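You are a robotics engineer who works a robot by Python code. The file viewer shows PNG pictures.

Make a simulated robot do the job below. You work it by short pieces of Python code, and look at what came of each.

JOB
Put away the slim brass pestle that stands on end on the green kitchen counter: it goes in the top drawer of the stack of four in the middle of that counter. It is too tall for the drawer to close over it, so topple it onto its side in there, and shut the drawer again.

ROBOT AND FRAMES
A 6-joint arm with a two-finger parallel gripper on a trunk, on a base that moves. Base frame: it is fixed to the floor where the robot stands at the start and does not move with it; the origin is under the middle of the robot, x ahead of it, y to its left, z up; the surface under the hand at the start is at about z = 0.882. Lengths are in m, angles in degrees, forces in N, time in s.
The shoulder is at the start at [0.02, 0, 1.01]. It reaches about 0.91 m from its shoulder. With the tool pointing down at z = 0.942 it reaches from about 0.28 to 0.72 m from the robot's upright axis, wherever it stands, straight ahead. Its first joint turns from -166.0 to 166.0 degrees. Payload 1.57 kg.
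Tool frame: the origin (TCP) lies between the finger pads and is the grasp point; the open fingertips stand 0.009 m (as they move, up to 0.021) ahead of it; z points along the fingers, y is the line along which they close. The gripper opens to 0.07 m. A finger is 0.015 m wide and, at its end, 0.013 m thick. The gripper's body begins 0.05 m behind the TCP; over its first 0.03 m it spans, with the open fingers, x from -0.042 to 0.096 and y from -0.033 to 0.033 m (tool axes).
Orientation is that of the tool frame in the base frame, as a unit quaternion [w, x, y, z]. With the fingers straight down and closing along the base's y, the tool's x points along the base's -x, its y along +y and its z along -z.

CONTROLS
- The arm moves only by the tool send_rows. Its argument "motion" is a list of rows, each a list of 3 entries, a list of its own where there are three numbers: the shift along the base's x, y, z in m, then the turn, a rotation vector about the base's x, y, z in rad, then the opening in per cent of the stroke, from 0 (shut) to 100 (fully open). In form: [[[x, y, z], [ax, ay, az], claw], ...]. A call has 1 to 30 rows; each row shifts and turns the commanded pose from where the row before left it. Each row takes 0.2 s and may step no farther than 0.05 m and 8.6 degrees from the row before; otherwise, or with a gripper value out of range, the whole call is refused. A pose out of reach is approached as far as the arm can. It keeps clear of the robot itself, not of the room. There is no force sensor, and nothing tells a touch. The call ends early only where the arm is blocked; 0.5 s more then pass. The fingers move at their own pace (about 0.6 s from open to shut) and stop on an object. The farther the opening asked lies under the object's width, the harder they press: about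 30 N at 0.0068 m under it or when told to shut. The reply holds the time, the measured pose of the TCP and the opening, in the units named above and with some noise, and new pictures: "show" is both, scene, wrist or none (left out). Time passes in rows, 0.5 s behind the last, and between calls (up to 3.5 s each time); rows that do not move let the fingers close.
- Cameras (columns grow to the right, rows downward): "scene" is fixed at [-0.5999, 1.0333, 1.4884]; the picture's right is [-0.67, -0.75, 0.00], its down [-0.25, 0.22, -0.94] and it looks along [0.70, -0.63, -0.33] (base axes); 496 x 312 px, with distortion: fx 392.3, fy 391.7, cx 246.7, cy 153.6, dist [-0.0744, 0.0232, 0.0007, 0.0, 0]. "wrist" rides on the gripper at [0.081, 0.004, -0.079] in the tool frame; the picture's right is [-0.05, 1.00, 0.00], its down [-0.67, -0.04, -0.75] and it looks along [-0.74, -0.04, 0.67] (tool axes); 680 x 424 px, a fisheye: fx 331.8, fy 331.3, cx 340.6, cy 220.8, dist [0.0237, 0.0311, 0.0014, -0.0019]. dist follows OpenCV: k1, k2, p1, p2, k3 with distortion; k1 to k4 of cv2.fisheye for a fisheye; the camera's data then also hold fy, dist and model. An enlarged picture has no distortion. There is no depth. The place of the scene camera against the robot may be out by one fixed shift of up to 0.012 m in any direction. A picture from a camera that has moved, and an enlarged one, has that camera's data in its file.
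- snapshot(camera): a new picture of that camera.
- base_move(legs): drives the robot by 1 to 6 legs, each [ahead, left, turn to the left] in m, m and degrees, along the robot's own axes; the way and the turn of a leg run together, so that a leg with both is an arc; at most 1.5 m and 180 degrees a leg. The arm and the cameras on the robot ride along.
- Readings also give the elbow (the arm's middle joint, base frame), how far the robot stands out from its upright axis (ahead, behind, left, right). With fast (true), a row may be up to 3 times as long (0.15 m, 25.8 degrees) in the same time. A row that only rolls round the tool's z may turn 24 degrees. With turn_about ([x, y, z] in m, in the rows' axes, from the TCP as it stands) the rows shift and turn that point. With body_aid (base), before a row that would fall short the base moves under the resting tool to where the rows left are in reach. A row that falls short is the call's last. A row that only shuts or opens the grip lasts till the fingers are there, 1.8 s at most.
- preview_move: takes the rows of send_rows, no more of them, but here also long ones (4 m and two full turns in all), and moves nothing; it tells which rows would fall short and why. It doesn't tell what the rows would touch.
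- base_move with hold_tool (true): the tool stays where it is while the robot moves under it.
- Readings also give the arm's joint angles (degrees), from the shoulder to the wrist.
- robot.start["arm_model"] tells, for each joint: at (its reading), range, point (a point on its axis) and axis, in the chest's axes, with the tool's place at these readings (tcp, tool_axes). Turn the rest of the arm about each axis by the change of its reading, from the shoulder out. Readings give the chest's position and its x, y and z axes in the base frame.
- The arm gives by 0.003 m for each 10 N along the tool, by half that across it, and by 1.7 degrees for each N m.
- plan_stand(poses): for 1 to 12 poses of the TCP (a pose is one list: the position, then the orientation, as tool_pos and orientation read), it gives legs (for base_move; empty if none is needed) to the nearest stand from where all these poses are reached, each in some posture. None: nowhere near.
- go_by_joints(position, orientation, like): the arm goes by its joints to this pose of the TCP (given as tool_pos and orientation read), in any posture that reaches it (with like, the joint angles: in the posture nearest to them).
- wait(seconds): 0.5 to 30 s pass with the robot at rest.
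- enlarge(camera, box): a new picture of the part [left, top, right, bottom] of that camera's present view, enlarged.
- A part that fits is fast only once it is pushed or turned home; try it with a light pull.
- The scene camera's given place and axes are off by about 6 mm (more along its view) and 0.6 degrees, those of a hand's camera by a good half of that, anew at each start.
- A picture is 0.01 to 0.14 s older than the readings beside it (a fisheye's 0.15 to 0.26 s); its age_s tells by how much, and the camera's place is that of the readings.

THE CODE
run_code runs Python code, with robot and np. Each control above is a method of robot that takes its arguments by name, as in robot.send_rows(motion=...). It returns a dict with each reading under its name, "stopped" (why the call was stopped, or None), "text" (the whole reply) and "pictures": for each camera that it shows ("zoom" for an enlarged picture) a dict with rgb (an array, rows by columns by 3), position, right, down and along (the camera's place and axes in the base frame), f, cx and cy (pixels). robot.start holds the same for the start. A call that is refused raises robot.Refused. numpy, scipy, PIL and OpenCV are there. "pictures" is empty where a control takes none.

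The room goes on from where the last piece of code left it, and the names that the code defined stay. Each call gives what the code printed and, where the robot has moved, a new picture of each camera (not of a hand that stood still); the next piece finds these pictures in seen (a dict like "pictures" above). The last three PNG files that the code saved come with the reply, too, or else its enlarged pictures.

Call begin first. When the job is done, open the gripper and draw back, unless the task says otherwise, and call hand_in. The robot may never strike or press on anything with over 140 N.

Request:
begin()

```text
The code runs in /workdir/runs/start0.
t: 0.0
tool_pos: [0.4802, 0.1575, 1.113]
orientation: [-0.001, 0.0, 1.0, 0.0]
finger_gap: 0.0694
joint angles: [-18.8, 14.7, 0.0, 88.5, 0.0, 76.7, 18.8]
elbow: [0.1398, 0.042, 1.3498]
robot x, y, heading: [-0.0003, 0.0035, 0.1]
stands out: [0.531, 0.374, 0.323, 0.32]
chest position: [0.0014, 0.0006, 1.0093]
chest axes: [[1.0, 0.0, -0.0011], [0.0, 1.0, -0.0012], [0.0011, 0.0012, 1.0]]
at 0 s; pictures: scene, wrist
```

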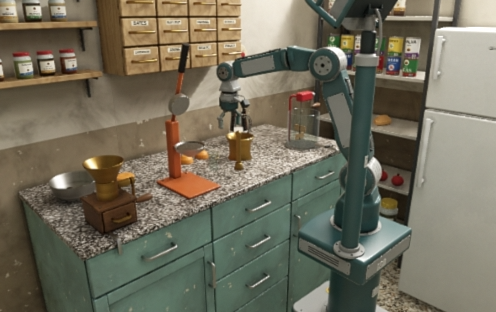

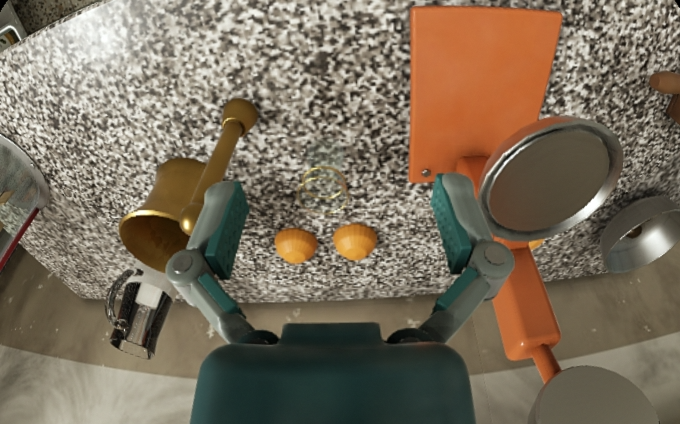

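```python
print(robot.start.keys())
print(robot.start['text'])
print(robot.start['arm_model'])
for k,v in robot.start['pictures'].items():
    print(k,{a:b for a,b in v.items() if a!='rgb'})
from PIL import Image
r=robot.enlarge(camera='scene',box=[170,80,330,190])
Image.fromarray(r['pictures']['zoom']['rgb']).save('a.png')
print({a:b for a,b in r['pictures']['zoom'].items() if a!='rgb'}, r['pictures']['zoom']['rgb'].shape)
r=robot.enlarge(camera='scene',box=[180,160,360,312])
Image.fromarray(r['pictures']['zoom']['rgb']).save('b.png')
r=robot.enlarge(camera='wrist',box=[100,70,400,300])
Image.fromarray(r['pictures']['zoom']['rgb']).save('c.png')
```

```text
dict_keys(['stopped', 'text', 't', 'tool_pos', 'orientation', 'finger_gap', 'joint angles', 'elbow', 'robot x, y, heading', 'stands out', 'chest position', 'chest axes', 'pictures', 'arm_model'])
t: 0.0
tool_pos: [0.4802, 0.1575, 1.113]
orientation: [-0.001, 0.0, 1.0, 0.0]
finger_gap: 0.0694
joint angles: [-18.8, 14.7, 0.0, 88.5, 0.0, 76.7, 18.8]
elbow: [0.1398, 0.042, 1.3498]
robot x, y, heading: [-0.0003, 0.0035, 0.1]
stands out: [0.531, 0.374, 0.323, 0.32]
chest position: [0.0014, 0.0006, 1.0093]
chest axes: [[1.0, 0.0, -0.0011], [0.0, 1.0, -0.0012], [0.0011, 0.0012, 1.0]]
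{'at': [-18.81, 14.73, 0.0, 88.52, 0.01, 76.73, 18.8], 'range': [[-164.0, 164.0], [-84.0, 118.0], [0.0, 0.0], [2.0, 147.0], [-164.0, 164.0], [-115.0, 115.0], [-172.0, 172.0]], 'point': [[0.019, -0.0011, -0.1664], [0.0188, -0.0013, 0.0011], [0.0449, 0.0075, 0.1063], [0.1405, 0.0399, 0.3419], [0.2542, 0.0786, 0.3528], [0.4785, 0.155, 0.2974], [0.4786, 0.1551, 0.2274]], 'axis': [[0.0011, 0.0012, -1.0], [-0.3224, 0.9466, 0.0008], [0.0, 0.0, 0.0], [-0.3224, 0.9466, 0.0008], [0.9217, 0.3141, -0.2278], [-0.3224, 0.9466, 0.0009], [0.0014, 0.0015, -1.0]], 'slides': [False, False, False, False, False, False, False], 'tcp': [0.4787, 0.1553, 0.1063], 'tool_axes': [[-1.0, -0.0001, -0.0014], [-0.0001, 1.0, 0.0015], [0.0014, 0.0015, -1.0]]}
scene {'position': array([-0.5999,  1.0333,  1.4884]), 'right': array([-0.6663, -0.7457,  0.    ]), 'down': array([-0.2466,  0.2203, -0.9437]), 'along': array([ 0.7038, -0.6288, -0.3307]), 'f': 392.3, 'cx': 246.7, 'cy': 153.6, 'fy': 391.7, 'dist': array([-0.0744,  0.0232,  0.0007,  0.    ,  0.    ]), 'model': 'radial', 'age_s': 0.099}
wrist {'position': array([0.4003, 0.1619, 1.1917]), 'right': array([ 0.0531,  0.9986, -0.0019]), 'down': array([ 0.6665, -0.0341,  0.7447]), 'along': array([ 0.7435, -0.0409, -0.6674]), 'f': 331.8, 'cx': 340.6, 'cy': 220.8, 'fy': 331.3, 'dist': array([ 0.0237,  0.0311,  0.0014, -0.0019]), 'model': 'fisheye', 'age_s': 0.24}
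{'position': array([-0.5999,  1.0333,  1.4884]), 'right': array([-0.6663, -0.7457,  0.    ]), 'down': array([-0.2466,  0.2203, -0.9437]), 'along': array([ 0.7038, -0.6288, -0.3307]), 'f': 1103.4, 'cx': 238.5, 'cy': 208.6, 'age_s': 0.099} (312, 496, 3)
at 0 s; pictures: a.png, b.png, c.png
```

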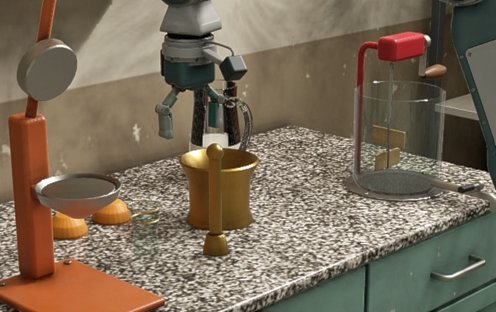

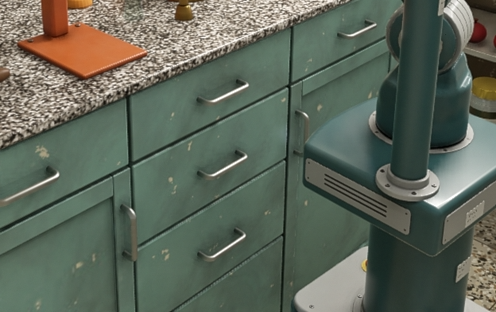

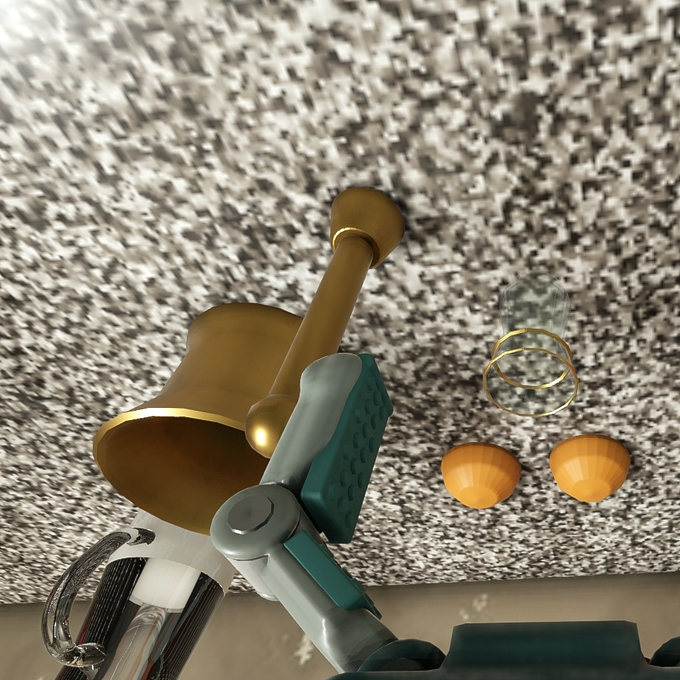

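```python
import cv2
from scipy.spatial.transform import Rotation as R
np.set_printoptions(precision=4,suppress=True)
def ray(cam,u,v):
    fy=cam.get('fy',cam['f'])
    K=np.array([[cam['f'],0,cam['cx']],[0,fy,cam['cy']],[0,0,1]])
    p=np.array([[[u,v]]],dtype=np.float64)
    if cam.get('model')=='fisheye':
        xd=(u-cam['cx'])/cam['f']; yd=(v-cam['cy'])/fy
        td=np.hypot(xd,yd); k=cam['dist']; t=td
        for i in range(30):
            t=td/(1+k[0]*t**2+k[1]*t**4+k[2]*t**6+k[3]*t**8)
        s=np.sin(t)/max(td,1e-9)
        d=np.array([xd*s,yd*s,np.cos(t)])
    elif 'dist' in cam and cam['dist'] is not None:
        q=cv2.undistortPoints(p,K,np.array(cam['dist'],dtype=float))[0,0]
        d=np.array([q[0],q[1],1])
    else:
        d=np.array([(u-cam['cx'])/cam['f'],(v-cam['cy'])/fy,1])
    w=d[0]*np.array(cam['right'])+d[1]*np.array(cam['down'])+d[2]*np.array(cam['along'])
    return np.array(cam['position']),w/np.linalg.norm(w)
def proj(cam,P):
    d=np.array(P)-cam['position']
    c=np.array([d@cam['right'],d@cam['down'],d@cam['along']])
    fy=cam.get('fy',cam['f'])
    if cam.get('model')=='fisheye':
        rr=np.hypot(c[0],c[1]); t=np.arctan2(rr,c[2]); k=cam['dist']
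        td=t*(1+k[0]*t**2+k[1]*t**4+k[2]*t**6+k[3]*t**8)
        x,y=c[0]/rr*td,c[1]/rr*td
    else:
        x,y=c[0]/c[2],c[1]/c[2]
        if 'dist' in cam and cam['dist'] is not None:
            k=cam['dist']; r2=x*x+y*y; s=1+k[0]*r2+k[1]*r2*r2
            x,y=x*s+2*k[2]*x*y+k[3]*(r2+2*x*x), y*s+k[2]*(r2+2*y*y)+2*k[3]*x*y
    return np.array([cam['cx']+cam['f']*x,cam['cy']+fy*y])
def hit(cam,u,v,ax,val):
    o,d=ray(cam,u,v); return o+d*(val-o[ax])/d[ax]
def tri(*obs):
    A=np.zeros((3,3));b=np.zeros(3);rs=[]
    for c,u,v in obs:
        o,d=ray(c,u,v);M=np.eye(3)-np.outer(d,d);A+=M;b+=M@o;rs.append((M,o))
    P=np.linalg.solve(A,b)
    return P,[round(float(np.linalg.norm(M@(P-o))),4) for M,o in rs]
def zoom(camera,box,name):
    z=robot.enlarge(camera=camera,box=box)['pictures']['zoom']
    Image.fromarray(z['rgb']).save(name); return z
za=zoom('scene',[170,80,330,190],'a.png')
zb=zoom('scene',[180,160,360,312],'b.png')
zc=zoom('wrist',[100,70,400,300],'c.png')
S0=robot.start['pictures']['scene'];W0=robot.start['pictures']['wrist']
print('top knob',tri((za,215,151),(zc,272,426)))
print('bottom',tri((za,216,246),(zc,367,222)))
print('bottom',hit(za,216,251,2,0.882),hit(zc,368,217,2,0.882))
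print('mortar',hit(za,220,219,2,0.882))
for u,v in [(0,150),(130,92),(290,25)]: print('edge',hit(zb,u,v,2,0.862), hit(zb,u,v-8,2,0.882))
for u,v in [(0,85),(100,27)]: print('edge w',hit(W0,u,v,2,0.882))
```

```text
top knob (array([0.5577, 0.0461, 1.0432]), [0.0014, 0.0014])
bottom (array([0.5579, 0.0475, 0.8975]), [0.003, 0.003])
bottom [0.5699 0.0333 0.882 ] [0.5656 0.0452 0.882 ]
mortar [ 0.6726 -0.0635  0.882 ]
edge [0.3791 0.5636 0.862 ] [0.3684 0.5675 0.882 ]
edge [0.4021 0.3013 0.862 ] [0.3943 0.3065 0.882 ]
edge [ 0.4254 -0.1374  0.862 ] [ 0.4227 -0.1333  0.882 ]
edge w [ 0.4648 -0.2753  0.882 ]
edge w [ 0.4419 -0.0824  0.882 ]
at 0 s; pictures: a.png, b.png, c.png
```

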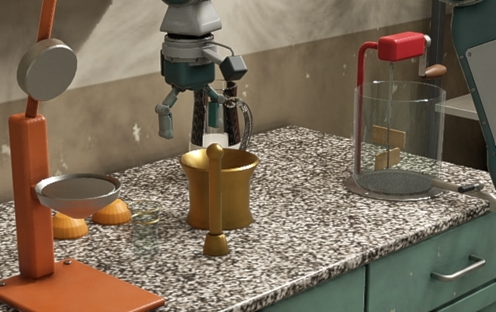

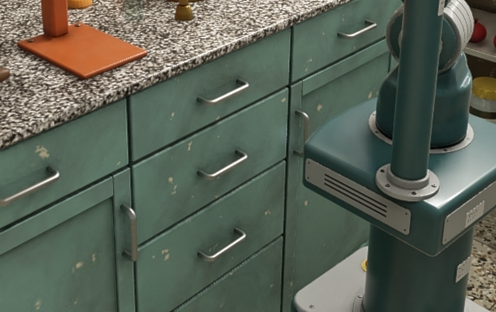

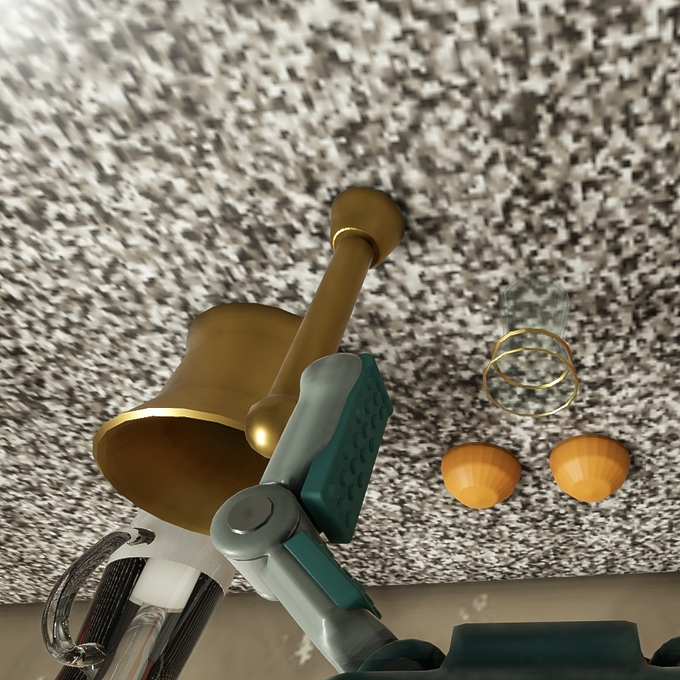

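```python
r=robot.base_move(legs=[[-0.30,0,0]])
print(r['text'])
```

```text
t: 2.2
tool_pos: [0.1795, 0.1578, 1.1132]
orientation: [-0.001, 0.001, 1.0, 0.0]
finger_gap: 0.0694
joint angles: [-18.8, 14.8, 0.0, 88.4, 0.0, 76.8, 18.8]
elbow: [-0.1594, 0.0411, 1.3499]
robot x, y, heading: [-0.3021, 0.0009, -0.2]
stands out: [0.531, 0.375, 0.323, 0.321]
chest position: [-0.3015, 0.0025, 1.0095]
chest axes: [[1.0, -0.0016, -0.0011], [0.0016, 1.0, -0.0012], [0.0011, 0.0012, 1.0]]
at 2 s; pictures: scene, wrist
```

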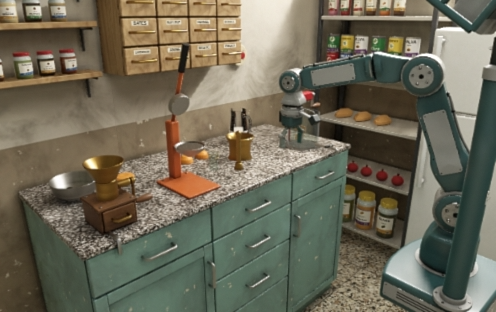

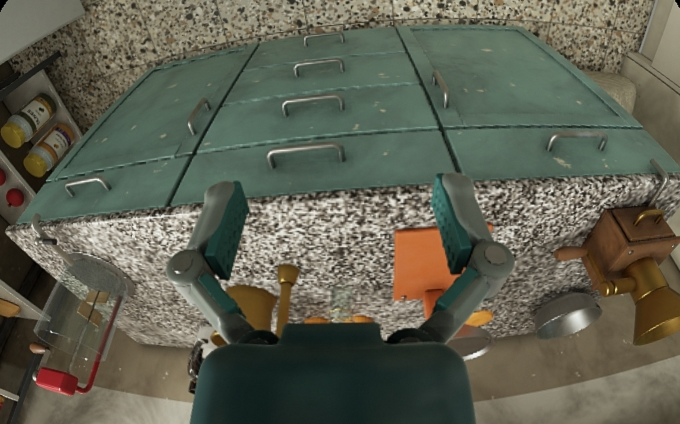

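```python
W1=seen['wrist'];S1=seen['scene']
zd=zoom('wrist',[245,115,365,195],'a.png')
ze=zoom('scene',[230,185,290,225],'b.png')
zf=zoom('wrist',[150,90,490,300],'c.png')
```

```text
at 2 s; pictures: a.png, b.png, c.png
```

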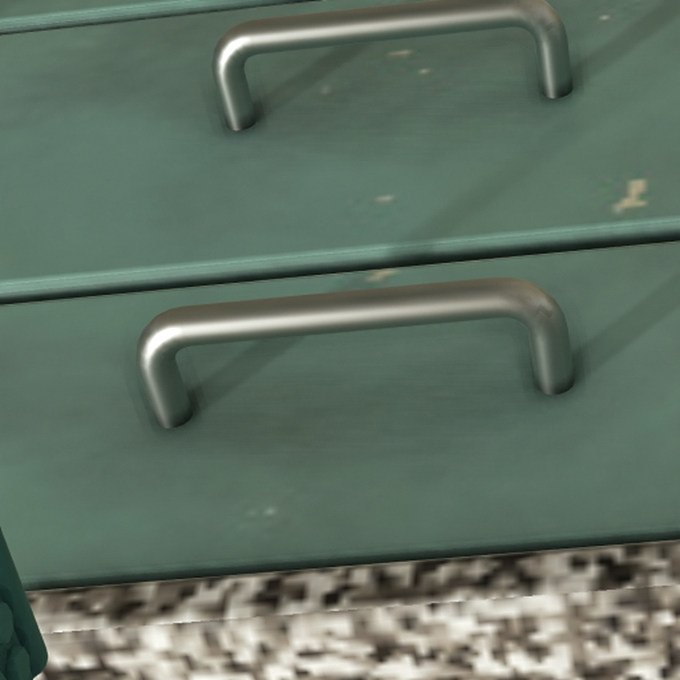

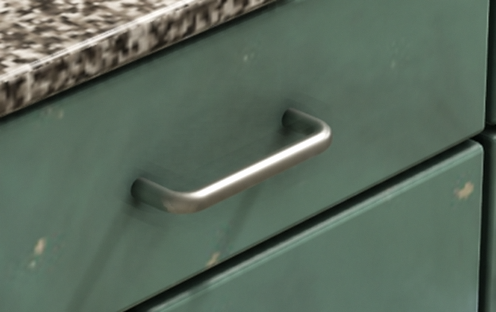

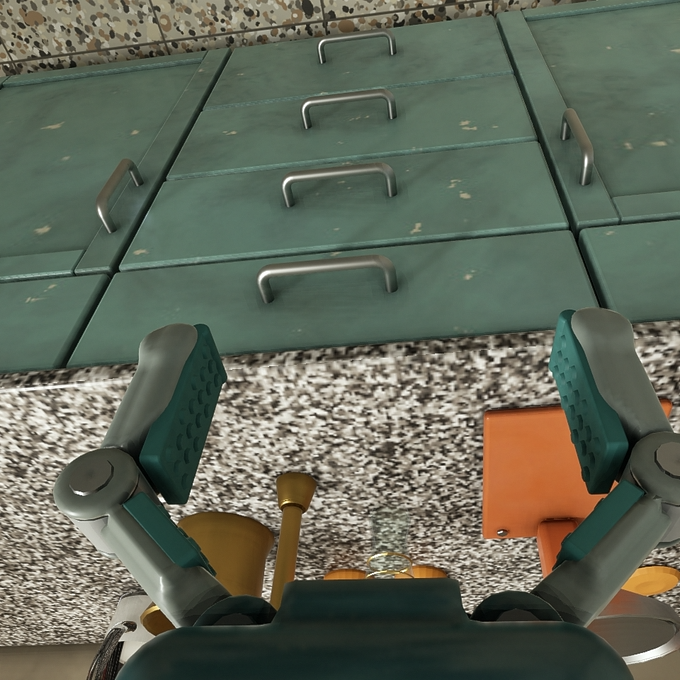

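```python
print('foot R(-y)',tri((zd,173,417),(ze,289,119)))
print('foot L(+y)',tri((zd,555,382),(ze,141,189)))
print('corner R',tri((zd,162,333),(ze,323,135)))
print('corner L',tri((zd,540,303),(ze,182,204)))
print('front lower R',tri((zf,118,270),(ze,484,133)))
print('front lower L',tri((zf,570,230),(zb,132,162)))
for u,v in [(100,584),(600,545)]: print('counter lower edge',hit(zd,u,v,2,0.857))
for u,v in [(100,628),(600,590)]: print('counter upper edge',hit(zd,u,v,2,0.882))
for u,v in [(100,584),(600,545)]: print('counter lower edge',hit(zd,u,v,0,0.405))
print('pestle',tri((zf,296,487),(za,216,246)), tri((zf,296,487),(zc,367,222)))
```

```text
foot R(-y) (array([0.4041, 0.041 , 0.7993]), [0.0036, 0.0036])
foot L(+y) (array([0.3983, 0.1476, 0.7986]), [0.0035, 0.0035])
corner R (array([0.3751, 0.0448, 0.8016]), [0.003, 0.003])
corner L (array([0.3717, 0.1449, 0.7997]), [0.0036, 0.0036])
front lower R (array([ 0.4086, -0.1133,  0.7381]), [0.0048, 0.0048])
front lower L (array([0.3945, 0.3098, 0.731 ]), [0.0025, 0.0025])
counter lower edge [0.4163 0.0294 0.857 ]
counter lower edge [0.4095 0.1599 0.857 ]
counter upper edge [0.4076 0.0357 0.882 ]
counter upper edge [0.4012 0.1597 0.882 ]
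counter lower edge [0.405  0.0341 0.869 ]
counter lower edge [0.405  0.1599 0.8619]
pestle (array([0.5451, 0.0539, 0.9017]), [0.0009, 0.0009]) (array([0.5649, 0.0475, 0.8881]), [0.0013, 0.0013])
at 2 s; pictures: none, as the robot has not moved
```

```python
S1s=dict(S1);S1s['position']=S1['position']+np.array([0.302,0,0])
print('platform corner',tri((S0,298,234),(S1s,381,275)))
def q2R(q): return R.from_quat([q[1],q[2],q[3],q[0]])
def R2q(r):
    q=r.as_quat(); return [float(q[3]),float(q[0]),float(q[1]),float(q[2])]
last=r
def state():
    return np.array(last['tool_pos']),q2R(last['orientation'])
def axes(z,y):
    z=np.array(z,float);z/=np.linalg.norm(z);y=np.array(y,float);y-=z*(y@z);y/=np.linalg.norm(y)
    return R.from_matrix(np.c_[np.cross(y,z),y,z])
GR=100
def mkrows(p0,R0,p1,R1,g,step=0.04,astep=7.5):
    dp=np.array(p1)-p0; rv=(R1*R0.inv()).as_rotvec()
    n=max(1,int(np.ceil(np.linalg.norm(dp)/step)),int(np.ceil(np.degrees(np.linalg.norm(rv))/astep)))
    return [[(dp/n).tolist(),(rv/n).tolist(),g] for i in range(n)]
def brief(r):
    print({k:r[k] for k in ['t','stopped','tool_pos','orientation','finger_gap','joint angles','robot x, y, heading'] if k in r})
def send(rows,**kw):
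    global last
    for i in range(0,len(rows),30):
        last=robot.send_rows(motion=rows[i:i+30],**kw)
        if last['stopped']:
            print('STOPPED',last['text']);break
    brief(last); return last
def go(p=None,Rt=None,g=None,step=0.04,astep=7.5,**kw):
    global GR
    p0,R0=state()
    if g is not None: GR=g
    return send(mkrows(p0,R0,p0 if p is None else p,R0 if Rt is None else Rt,GR,step,astep),**kw)
def prev(*poses):
    p0,R0=state();rows=[]
    for p,Rt in poses:
        rows.append([(np.array(p)-p0).tolist(),(Rt*R0.inv()).as_rotvec().tolist(),GR]);p0=np.array(p);R0=Rt
    print(robot.preview_move(motion=rows)['text'])
def Rh(pitch,yaw=3,s=1):
    a=np.radians(pitch);b=np.radians(yaw)
    return axes([np.cos(a)*np.cos(b),np.cos(a)*np.sin(b),-np.sin(a)],[0,0,s])
for s in (1,-1):
    prev(([0.27,0.09,0.84],Rh(20,3,s)),([0.374,0.095,0.80],Rh(20,3,s)),([0.2,0.085,0.80],Rh(20,3,s)),([0.1,0.08,0.80],Rh(20,3,s)))
```

```text
platform corner (array([0.1228, 0.1617, 0.8185]), [0.0015, 0.0015])
would fall short: row 1, 2, 3, 4 (row 1: joint 4 at its end (1 is at the shoulder); short by 0.08 m and 29.0 degrees; no clear posture reaches the last pose from here; it does with the base -0.071 m ahead and 0.071 to the left; it does with the tool turned by [1.0, -15.0, 0.0] degrees about the base axes; with body_aid the robot looks for a place from which the rows are in reach)
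would fall short: row 1, 2, 3, 4 (row 1: joint 4 at its end (1 is at the shoulder); short by 0.014 m and 5.0 degrees; no clear posture reaches the last pose from here; it does with the base -0.071 m ahead and 0.071 to the left; it does with the tool turned by [1.0, -15.0, 0.0] degrees about the base axes; with body_aid the robot looks for a place from which the rows are in reach)
at 2 s; pictures: scene, wrist
```

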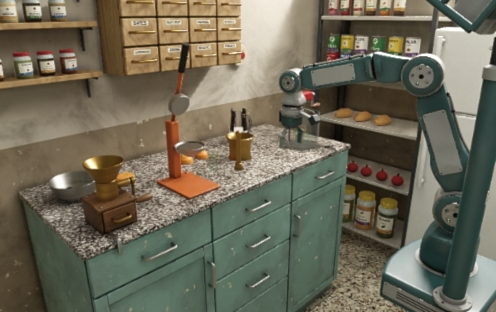

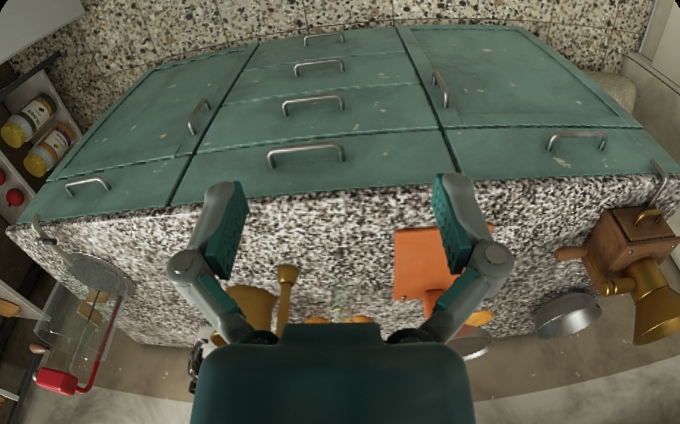

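```python
from scipy.optimize import least_squares
AM=robot.start['arm_model']
IDX=[0,1,3,4,5,6]
def fk(q,full=False):
    T=np.eye(4);pts=[]
    for i in range(7):
        a=np.array(AM['axis'][i]);p=np.array(AM['point'][i])
        pts.append(T[:3,:3]@p+T[:3,3])
        if i==2: continue
        Rm=R.from_rotvec(a/np.linalg.norm(a)*np.radians(q[i]-AM['at'][i])).as_matrix()
        M=np.eye(4);M[:3,:3]=Rm;M[:3,3]=p-Rm@p;T=T@M
    P=T[:3,:3]@np.array(AM['tcp'])+T[:3,3];Rr=T[:3,:3]@np.array(AM['tool_axes']).T
    return (P,Rr,pts) if full else (P,Rr)
def ik(p,Rt,base=None,q0=None):
    if base is None: base=last['robot x, y, heading']
    Rb=R.from_euler('z',base[2],degrees=True)
    pc=Rb.inv().apply(np.array(p)-np.array([base[0],base[1],1.0094]));Rc=Rb.inv()*Rt
    q0=np.array(last['joint angles'] if q0 is None else q0,float)
    def f(x):
        q=np.zeros(7);q[IDX]=x;P,Rr=fk(q)
        return np.r_[P-pc,0.2*(R.from_matrix(Rr)*Rc.inv()).as_rotvec()]
    lo=np.array([AM['range'][i][0] for i in IDX]);hi=np.array([AM['range'][i][1] for i in IDX])
    s=least_squares(f,np.clip(q0[IDX],lo+.1,hi-.1),bounds=(lo,hi))
    q=np.zeros(7);q[IDX]=s.x
    return q.round(1),round(float(np.linalg.norm(s.fun)),4)
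for bx in (-0.30,-0.38):
  for pitch in (20,35,45):
    print(bx,pitch)
    q=None
    for x in (0.374,0.27,0.2,0.15,0.1):
        q,e=ik([x,0.09,0.80],Rh(pitch,3,-1),[bx,0,0],q);print('  ',x,q,e)
```

```text
-0.3 20
   0.374 [ -9.8  55.3   0.  103.8   8.4 -49.2 -93.3] 0.0
   0.27 [-12.4  49.7   0.  123.6   9.9 -63.3 -91.3] 0.0
   0.2 [-15.2  48.    0.  135.2  12.  -73.1 -89.4] 0.0
   0.15 [-18.   48.2   0.  142.8  14.3 -80.5 -87.2] 0.0
   0.1 [-23.1  51.7   0.  147.   20.1 -88.5 -83.8] 0.0147
-0.3 35
   0.374 [ -9.5  51.1   0.  101.2  11.6 -27.6 -96.6] 0.0
   0.27 [-11.9  43.7   0.  121.9  11.2 -40.8 -93.5] 0.0
   0.2 [-14.4  40.4   0.  134.2  12.3 -49.6 -91.5] 0.0
   0.15 [-16.8  39.    0.  142.4  13.7 -56.3 -89.7] 0.0
   0.1 [-21.2  39.5   0.  147.   18.5 -60.2 -88.5] 0.0165
-0.3 45
   0.374 [  -9.2   49.9    0.    97.4 -159.7   12.8   74.5] 0.0
   0.27 [ -11.7   41.2    0.   118.8 -164.    25.3   81.6] 0.0021
   0.2 [ -14.2   36.8    0.   131.5 -164.    33.5   84.5] 0.003
   0.15 [ -16.4   34.5    0.   140.  -164.    39.5   87.1] 0.0025
   0.1 [ -19.    33.2    0.   147.  -163.4   44.4   89.6] 0.0058
-0.38 20
   0.374 [ -8.4  62.1   0.   85.5   8.3 -37.7 -94.8] 0.0
   0.27 [-10.3  53.7   0.  108.7   8.7 -52.5 -92.9] 0.0
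   0.2 [-12.1  50.1   0.  121.8   9.7 -61.9 -91.5] 0.0
   0.15 [-13.9  48.5   0.  130.4  11.  -68.8 -90.3] 0.0
   0.1 [-16.2  48.    0.  138.3  12.8 -76.  -88.6] 0.0
-0.38 35
   0.374 [  -8.2   59.1    0.    82.    15.2  -16.5 -101.7] 0.0
   0.27 [ -9.9  49.1   0.  106.3  11.2 -30.7 -95.8] 0.0
   0.2 [-11.6  44.2   0.  120.1  11.2 -39.5 -93.7] 0.0
   0.15 [-13.2  41.6   0.  129.1  11.7 -45.8 -92.4] 0.0
   0.1 [-15.3  39.7   0.  137.5  12.7 -52.2 -90.8] 0.0
-0.38 45
   0.374 [  -8.    58.9    0.    77.  -101.8    3.6   15.3] 0.0
   0.27 [  -9.6   47.6    0.   102.7 -162.4   15.8   77.7] 0.0
   0.2 [ -11.4   41.9    0.   116.9 -164.    24.1   81.3] 0.0018
   0.15 [ -13.1   38.5    0.   126.2 -164.    29.9   83.2] 0.0029
   0.1 [ -15.    35.8    0.   134.9 -164.    35.9   85.5] 0.0029
at 2 s; pictures: none, as the robot has not moved
```

```python
last=robot.base_move(legs=[[-0.08,0,0]]);brief(last)
prev(([0.2,0.09,0.98],Rh(30,3,-1)),([0.26,0.09,0.85],Rh(25,3,-1)))
print(ik([0.26,0.09,0.85],Rh(25,3,-1),q0=[-10,50,0,100,10,-40,-95]))
```

```text
{'t': 3.4, 'stopped': None, 'tool_pos': [0.1018, 0.1581, 1.1119], 'orientation': [-0.001, 0.001, 1.0, 0.0], 'finger_gap': 0.0694, 'joint angles': [-18.8, 14.8, 0.0, 88.4, 0.0, 76.8, 18.8], 'robot x, y, heading': [-0.3771, 0.0015, -0.2]}
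would fall short: row 2 (row 2: joint 4 at its end (1 is at the shoulder); short by 0.084 m and 4.0 degrees; another posture of the arm reaches the last pose; with body_aid the robot looks for a place from which the rows are in reach)
(array([-10.5,  43.9,   0. , 113.3,   9.9, -42.3, -94.3]), 0.0)
at 3 s; pictures: scene, wrist
```

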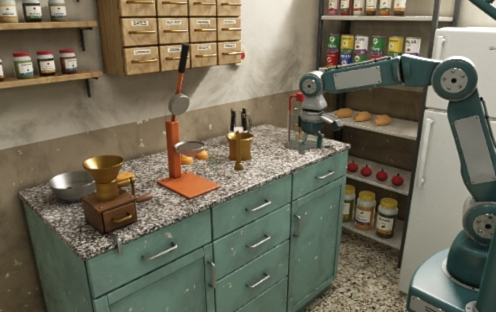

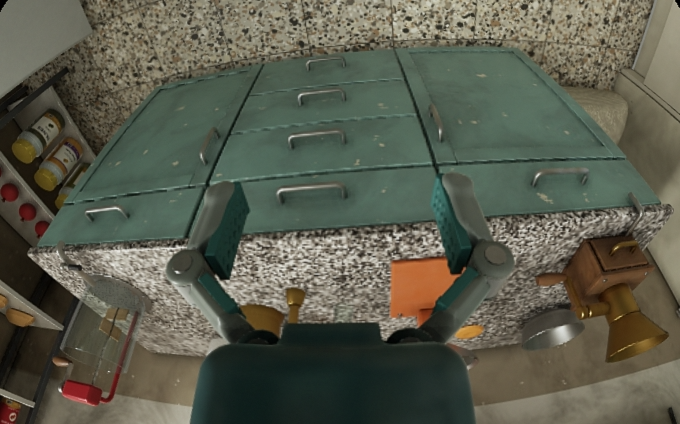

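```python
W2=seen['wrist']
pt=[0.24,0.09,0.86];Rt=Rh(25,3,-1)
q1,e=ik(pt,Rt,q0=[-10,50,0,100,10,-40,-95]);q0=np.array(last['joint angles'])
b=last['robot x, y, heading']
for t in np.linspace(0,1,6): print(fk(q0+(q1-q0)*t)[0]+[b[0],b[1],1.009])
last=robot.go_by_joints(position=pt,orientation=R2q(Rt),like=q1.tolist());brief(last)
```

```text
[0.102  0.1568 1.1155]
[0.1604 0.1668 1.0398]
[0.2053 0.1652 0.9752]
[0.2348 0.1511 0.9232]
[0.2468 0.1256 0.8847]
[0.2399 0.0925 0.8603]
{'t': 7.7, 'stopped': None, 'tool_pos': [0.2405, 0.0903, 0.8586], 'orientation': [-0.389, 0.613, -0.58, 0.37], 'finger_gap': 0.0694, 'joint angles': [-10.7, 40.7, 0.0, 117.4, 10.0, -43.4, -94.2], 'robot x, y, heading': [-0.3773, 0.0015, -0.2]}
at 8 s; pictures: scene, wrist
```

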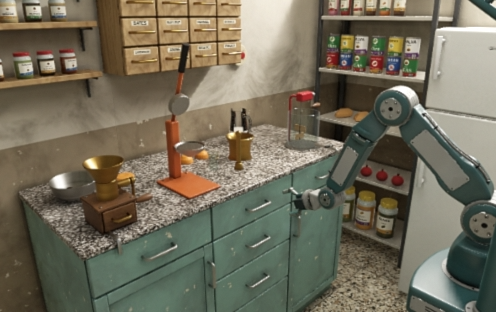

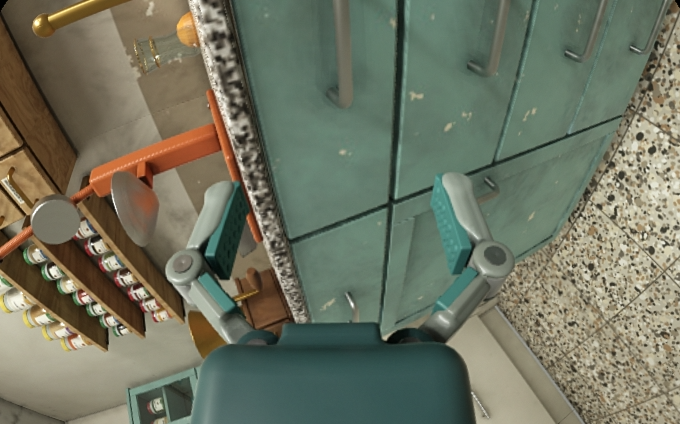

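```python
W3=seen['wrist']
zg=zoom('wrist',[280,10,400,130],'a.png')
for P in [(0.3983,0.1476,0.7986),(0.3717,0.1449,0.7997)]: print(proj(zg,P))
zh=zoom('wrist',[260,150,420,280],'b.png')
```

```text
[287.605  538.3452]
[345.7619 601.9497]
at 8 s; pictures: a.png, b.png
```

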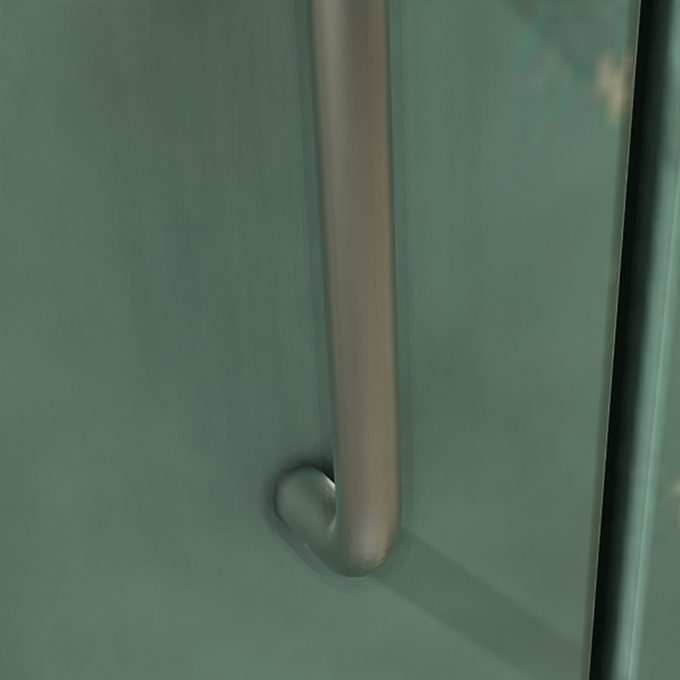

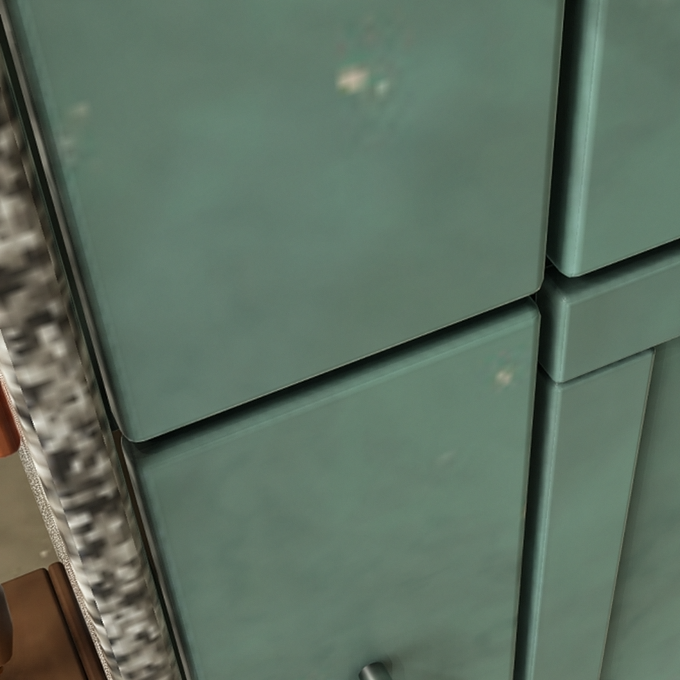

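```python
print('foot L',tri((zd,555,382),(zg,305,497)))
print('corner L',tri((zd,540,303),(zg,364,545)))
print('lower L',tri((zf,570,230),(zh,543,290)))
print('spot',tri((zf,469,276),(zh,351,79)))
# bar: intersect planes
def plane(c,a,b):
    o,d1=ray(c,*a);_,d2=ray(c,*b);n=np.cross(d1,d2);n/=np.linalg.norm(n);return n,n@o
def line2(pl1,pl2,ys):
    return [np.linalg.solve(np.array([pl1[0],pl2[0],[0,1,0]]),[pl1[1],pl2[1],y]) for y in ys]
print('bar',line2(plane(zd,(200,324),(490,298)),plane(zg,(350,20),(367,480)),[0.05,0.1,0.14]))
print('lower edge',line2(plane(zf,(118,270),(570,230)),plane(W3,(398,5),(391,203)),[-0.1,0.1,0.3]))
# horizontal direction from single views
for nm,pl in [('lower edge W1',plane(zf,(118,270),(570,230))),('bar',plane(zd,(200,324),(490,298)))]:
    d=np.cross(pl[0],[0,0,1]);print(nm,np.degrees(np.arctan(-d[0]/d[1])))
for a in [(28,246),(672,205)]: print(hit(W2,*a,2,0.882))
```

```text
foot L (array([0.4098, 0.1482, 0.7897]), [0.0006, 0.0006])
corner L (array([0.3841, 0.1451, 0.7894]), [0.0013, 0.0013])
lower L (array([0.4017, 0.3133, 0.7244]), [0.0001, 0.0001])
spot (array([0.4057, 0.2149, 0.7833]), [0.0013, 0.0013])
bar [array([0.3833, 0.05  , 0.7917]), array([0.3805, 0.1   , 0.7919]), array([0.3782, 0.14  , 0.7922])]
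lower edge [array([ 0.4155, -0.1   ,  0.7338]), array([0.4104, 0.1   , 0.7268]), array([0.4053, 0.3   , 0.7197])]
lower edge W1 2.782508260073075
bar 2.9848699709564466
[ 0.4087 -0.5303  0.882 ]
[0.3514 0.748  0.882 ]
at 8 s; pictures: none, as the robot has not moved
```

```python
YAW=2.7
nin=np.array([np.cos(np.radians(YAW)),np.sin(np.radians(YAW)),0]); lat=np.array([-nin[1],nin[0],0])
RH=Rh(20,YAW,-1); zH=RH.as_matrix()[:,2]
bar=np.array([0.382,0.096,0.791])
go(bar-0.045*zH,RH,g=55,step=0.03)
W4=robot.snapshot(camera='wrist')['pictures']['wrist']
zi=zoom('wrist',[240,40,440,260],'a.png')
print(proj(zi,bar),proj(zi,state()[0]),proj(zi,state()[0]+0.045*zH))
zj=zoom('scene',[230,175,320,235],'b.png')
```

```text
{'t': 9.6, 'stopped': None, 'tool_pos': [0.3403, 0.0924, 0.8083], 'orientation': [-0.414, 0.594, -0.566, 0.395], 'finger_gap': 0.0391, 'joint angles': [-9.2, 57.1, 0.0, 95.0, 9.1, -42.3, -94.5], 'robot x, y, heading': [-0.3773, 0.0015, -0.2]}
[355.3357 315.344 ] [342.9123 509.9271] [342.4236 307.6144]
at 10 s; pictures: scene, wrist, a.png, b.png
```

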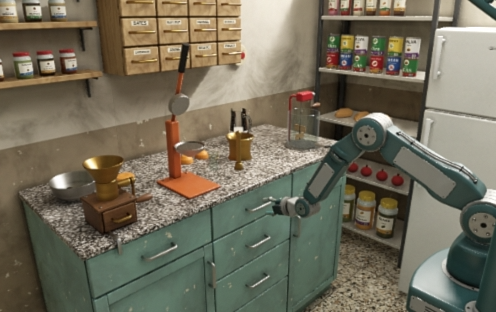

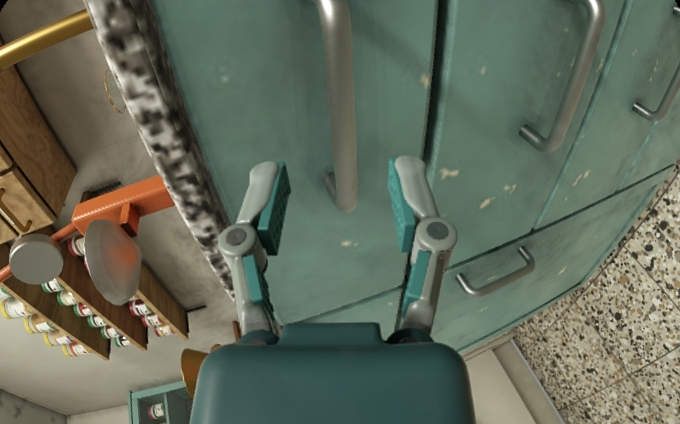

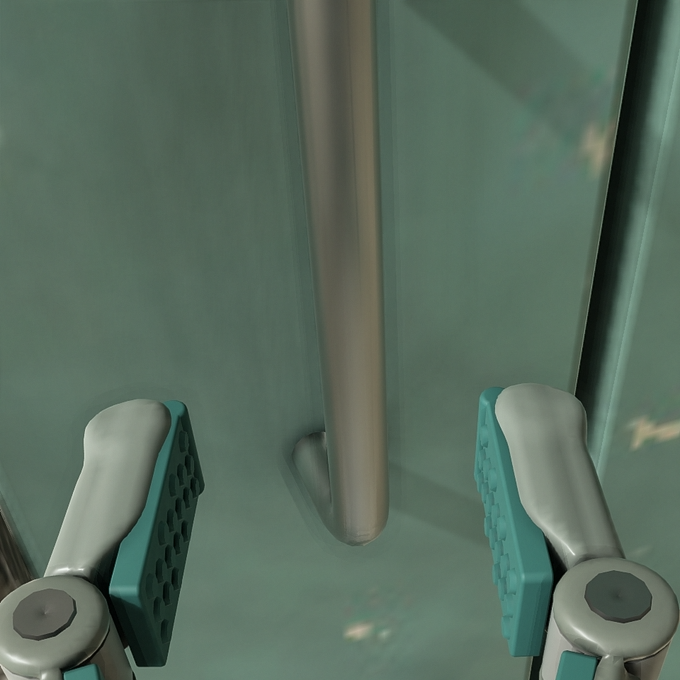

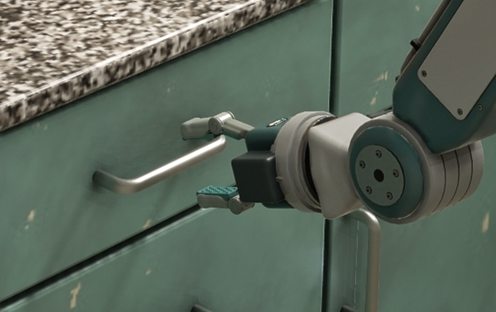

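```python
print('foot L',tri((zd,555,382),(zg,305,497),(zi,315,460)))
print('corner L',tri((zd,540,303),(zg,364,545),(zi,358,518)))
print('spot',tri((zf,469,276),(zh,351,79),(zi,357,631)))
print('bar',line2(plane(zd,(200,324),(490,298)),plane(zi,(333,20),(358,480)),[0.05,0.1,0.14]))
go(bar-0.006*zH+[0,0,-0.001],RH,step=0.015)
zi2=zoom('wrist',[240,80,440,300],'a.png')
```

```text
foot L (array([0.4074, 0.1481, 0.7917]), [0.0006, 0.0018, 0.0014])
corner L (array([0.3835, 0.1449, 0.7904]), [0.0015, 0.0013, 0.0007])
spot (array([0.4049, 0.2146, 0.7844]), [0.0015, 0.0015, 0.0008])
bar [array([0.3827, 0.05  , 0.7926]), array([0.38  , 0.1   , 0.7927]), array([0.3778, 0.14  , 0.7928])]
{'t': 10.6, 'stopped': None, 'tool_pos': [0.3753, 0.0973, 0.793], 'orientation': [-0.416, 0.591, -0.566, 0.397], 'finger_gap': 0.0391, 'joint angles': [-9.0, 62.7, 0.0, 85.3, 9.4, -38.5, -95.0], 'robot x, y, heading': [-0.3773, 0.0015, -0.2]}
at 11 s; pictures: scene, wrist, a.png
```

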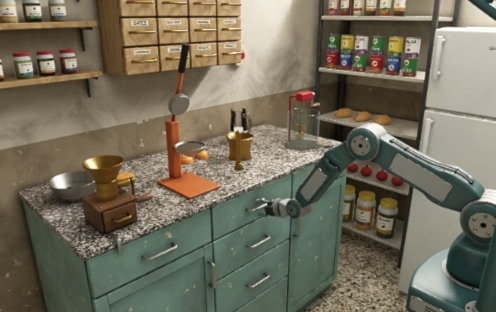

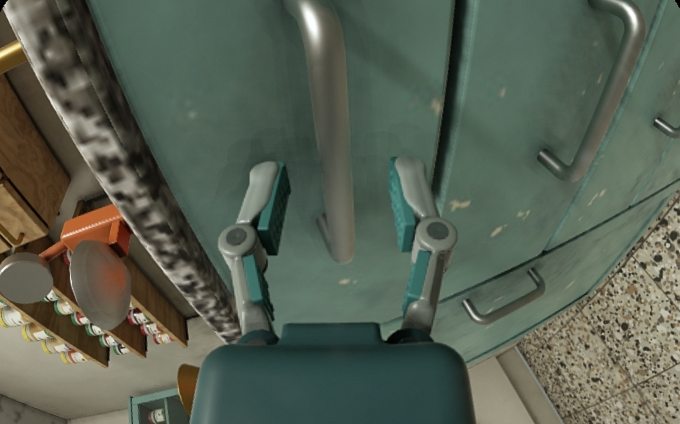

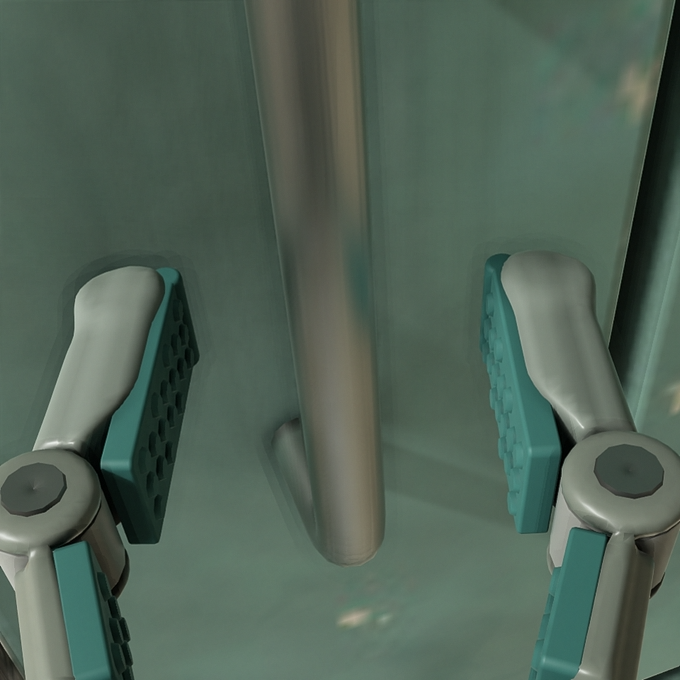

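```python
GR=0
send([[[0,0,0],[0,0,0],0]])
Pgrip=state()[0].copy()
send([[(-nin*0.01).tolist(),[0,0,0],0]]*5)
```

```text
{'t': 11.4, 'stopped': None, 'tool_pos': [0.3752, 0.0969, 0.7926], 'orientation': [-0.415, 0.593, -0.565, 0.397], 'finger_gap': 0.0105, 'joint angles': [-9.0, 62.6, 0.0, 85.4, 9.4, -38.4, -95.2], 'robot x, y, heading': [-0.3773, 0.0015, -0.2]}
{'t': 12.8, 'stopped': None, 'tool_pos': [0.3252, 0.0934, 0.7912], 'orientation': [-0.415, 0.593, -0.564, 0.398], 'finger_gap': 0.0105, 'joint angles': [-9.6, 58.2, 0.0, 97.1, 8.9, -45.8, -94.0], 'robot x, y, heading': [-0.3773, 0.0014, -0.2]}
at 13 s; pictures: scene, wrist
```

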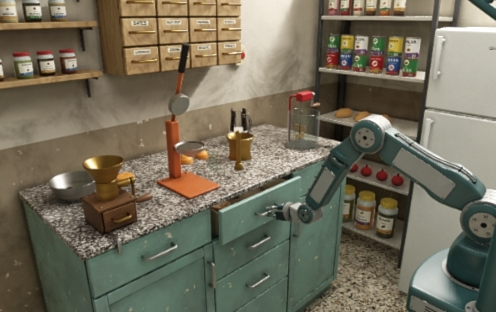

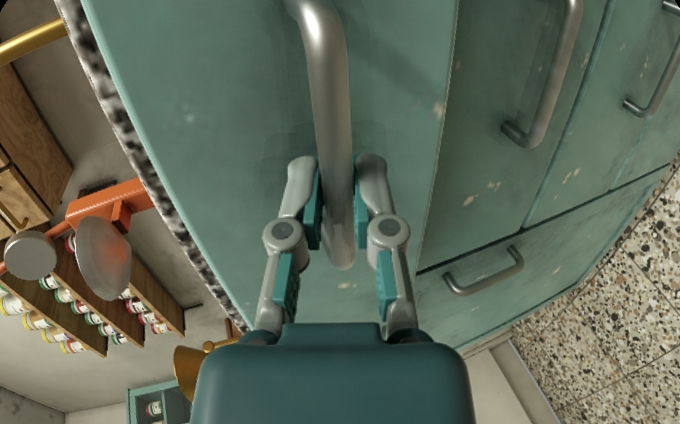

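```python
send([[(-nin*0.015).tolist(),[0,0,0],0]]*10)
zk=zoom('scene',[195,155,355,265],'a.png')
```

```text
{'t': 15.1, 'stopped': None, 'tool_pos': [0.1764, 0.0847, 0.7922], 'orientation': [-0.415, 0.592, -0.565, 0.398], 'finger_gap': 0.0105, 'joint angles': [-12.3, 50.1, 0.0, 126.1, 9.9, -66.6, -90.8], 'robot x, y, heading': [-0.3773, 0.0015, -0.2]}
at 15 s; pictures: scene, wrist, a.png
```

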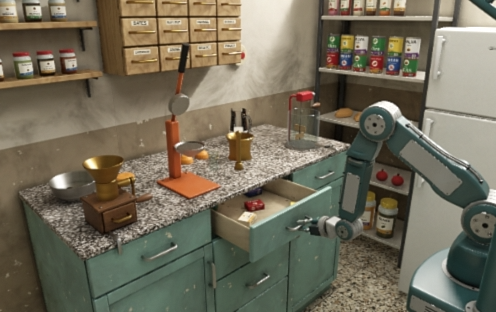

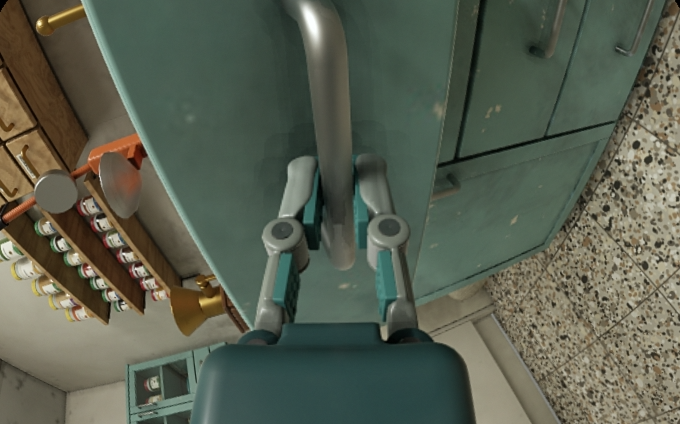

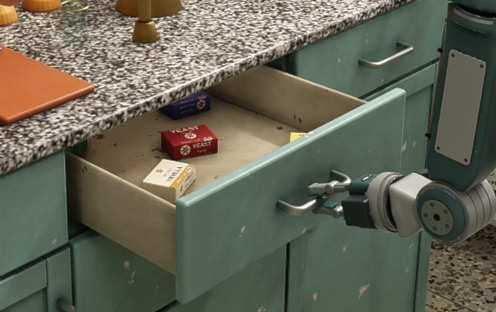

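```python
for i in range(3):
    p0=state()[0]
    send([[(-nin*0.007).tolist(),[0,0,0],0]]*3)
    d=(p0-state()[0])@nin;print(d)
    if d<0.018 or abs(last['finger_gap']-0.0105)>0.001: break
zk=zoom('scene',[195,155,355,265],'a.png')
```

```text
{'t': 16.1, 'stopped': None, 'tool_pos': [0.1552, 0.0837, 0.7919], 'orientation': [-0.415, 0.592, -0.565, 0.398], 'finger_gap': 0.0105, 'joint angles': [-12.8, 49.5, 0.0, 129.7, 10.3, -69.5, -90.3], 'robot x, y, heading': [-0.3773, 0.0014, -0.2]}
0.021223571799903404
{'t': 16.9, 'stopped': None, 'tool_pos': [0.1342, 0.0838, 0.793], 'orientation': [-0.415, 0.591, -0.565, 0.398], 'finger_gap': 0.0105, 'joint angles': [-13.5, 49.2, 0.0, 133.1, 10.8, -72.5, -89.7], 'robot x, y, heading': [-0.3773, 0.0014, -0.2]}
0.020971976729130398
{'t': 17.8, 'stopped': None, 'tool_pos': [0.1127, 0.0816, 0.7922], 'orientation': [-0.415, 0.591, -0.565, 0.398], 'finger_gap': 0.0105, 'joint angles': [-14.2, 49.1, 0.0, 136.5, 11.3, -75.7, -89.0], 'robot x, y, heading': [-0.3773, 0.0015, -0.2]}
0.021579766503243586
at 18 s; pictures: scene, wrist, a.png
```

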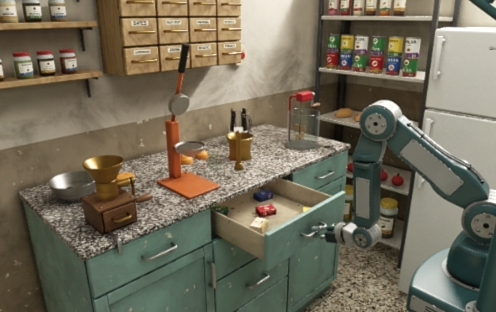

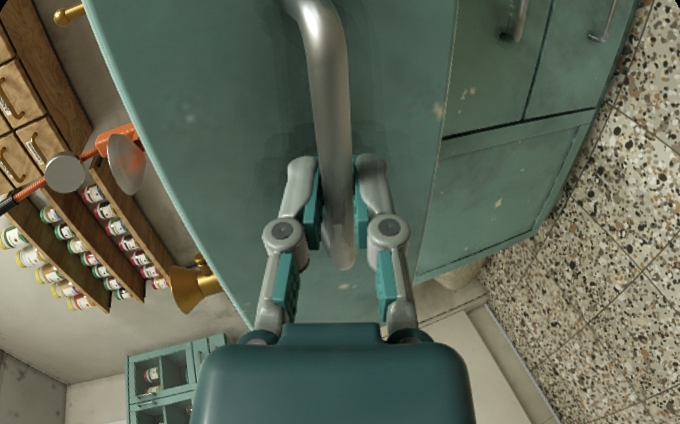

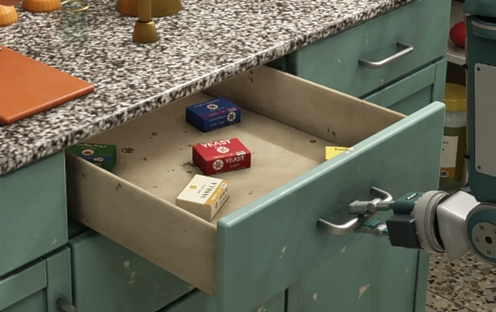

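```python
Popen=state()[0].copy()
GR=55
send([[[0,0,0],[0,0,0],55]])
go(Popen-0.04*zH,RH,step=0.015)
def Rd(yaw=0,tilt=0):
    # fingers down; tilt>0 leans the fingers toward +x
    return R.from_euler('z',yaw,degrees=True)*R.from_euler('y',-tilt,degrees=True)*axes([0,0,-1],[0,1,0])
prev((state()[0]+[0,0,0.1],Rh(30,YAW,-1)),(state()[0]+[0.05,0,0.2],Rh(35,YAW,-1)))
print(ik(state()[0]+[0,0,0.1],Rh(30,YAW,-1)))
print(ik(state()[0]+[0,0,0.1],Rh(45,YAW,-1)))
print(ik(state()[0]+[0.05,0,0.2],Rh(45,YAW,-1)))
```

```text
{'t': 18.7, 'stopped': None, 'tool_pos': [0.1127, 0.0835, 0.7922], 'orientation': [-0.418, 0.589, -0.565, 0.398], 'finger_gap': 0.0384, 'joint angles': [-14.5, 49.3, 0.0, 136.4, 11.5, -76.2, -88.5], 'robot x, y, heading': [-0.3773, 0.0015, -0.2]}
{'t': 19.8, 'stopped': None, 'tool_pos': [0.0749, 0.0811, 0.8055], 'orientation': [-0.413, 0.595, -0.566, 0.394], 'finger_gap': 0.0384, 'joint angles': [-15.7, 46.2, 0.0, 143.5, 12.1, -79.2, -87.8], 'robot x, y, heading': [-0.3773, 0.0015, -0.2]}
every row is in reach
(array([-15.5,  19.4,   0. , 146.9,  15.1, -46.7, -94.2]), 0.0)
(array([ -14.3,   14.5,    0. ,  141.5,   22.1,  -21.8, -102.6]), 0.0)
(array([ -12.3,    6.2,    0. ,  129.1,   88.6,   -6.7, -172. ]), 0.0013)
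at 20 s; pictures: scene, wrist
```

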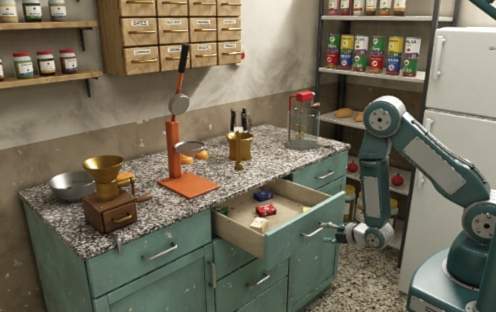

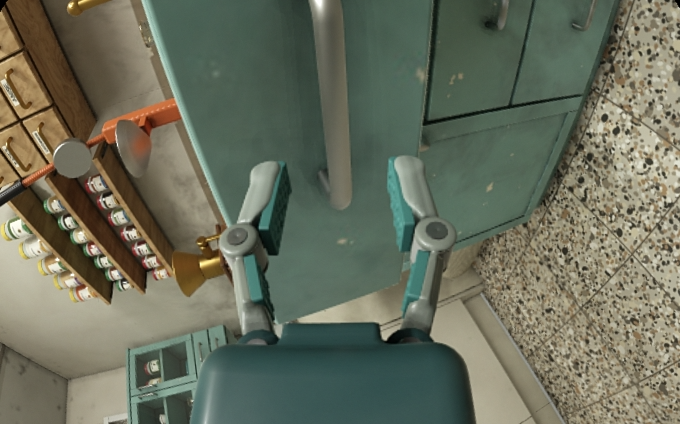

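```python
go(state()[0]+[0,0,0.1],Rh(33,YAW,-1))
go(state()[0]+[0.03,0,0.1],Rh(33,YAW,-1))
pt=[0.20,0.09,1.0];Rt=Rd(YAW,-15)
q1,e=ik(pt,Rt,q0=[-10,20,0,90,0,70,10]);print(q1,e);q0=np.array(last['joint angles'])
b=last['robot x, y, heading']
for t in np.linspace(0,1,6): print(fk(q0+(q1-q0)*t)[0]+[b[0],b[1],1.009])
```

```text
{'t': 20.8, 'stopped': None, 'tool_pos': [0.0752, 0.0811, 0.9051], 'orientation': [-0.346, 0.636, -0.606, 0.329], 'finger_gap': 0.0384, 'joint angles': [-14.8, 17.7, 0.0, 145.9, 15.2, -41.2, -95.0], 'robot x, y, heading': [-0.3774, 0.0014, -0.2]}
{'t': 21.9, 'stopped': None, 'tool_pos': [0.1047, 0.0815, 1.0051], 'orientation': [-0.346, 0.637, -0.605, 0.329], 'finger_gap': 0.0384, 'joint angles': [-13.5, 3.7, 0.0, 138.2, 25.9, -20.6, -108.7], 'robot x, y, heading': [-0.3773, 0.0015, -0.2]}
[-8.8 40.4  0.  68.1  1.5 86.4  5.7] 0.0
[0.1055 0.0813 1.0081]
[0.1475 0.1138 0.9944]
[0.1753 0.1304 0.9848]
[0.1918 0.1301 0.9812]
[0.1994 0.1155 0.9857]
[0.2001 0.0917 0.9999]
at 22 s; pictures: scene, wrist
```

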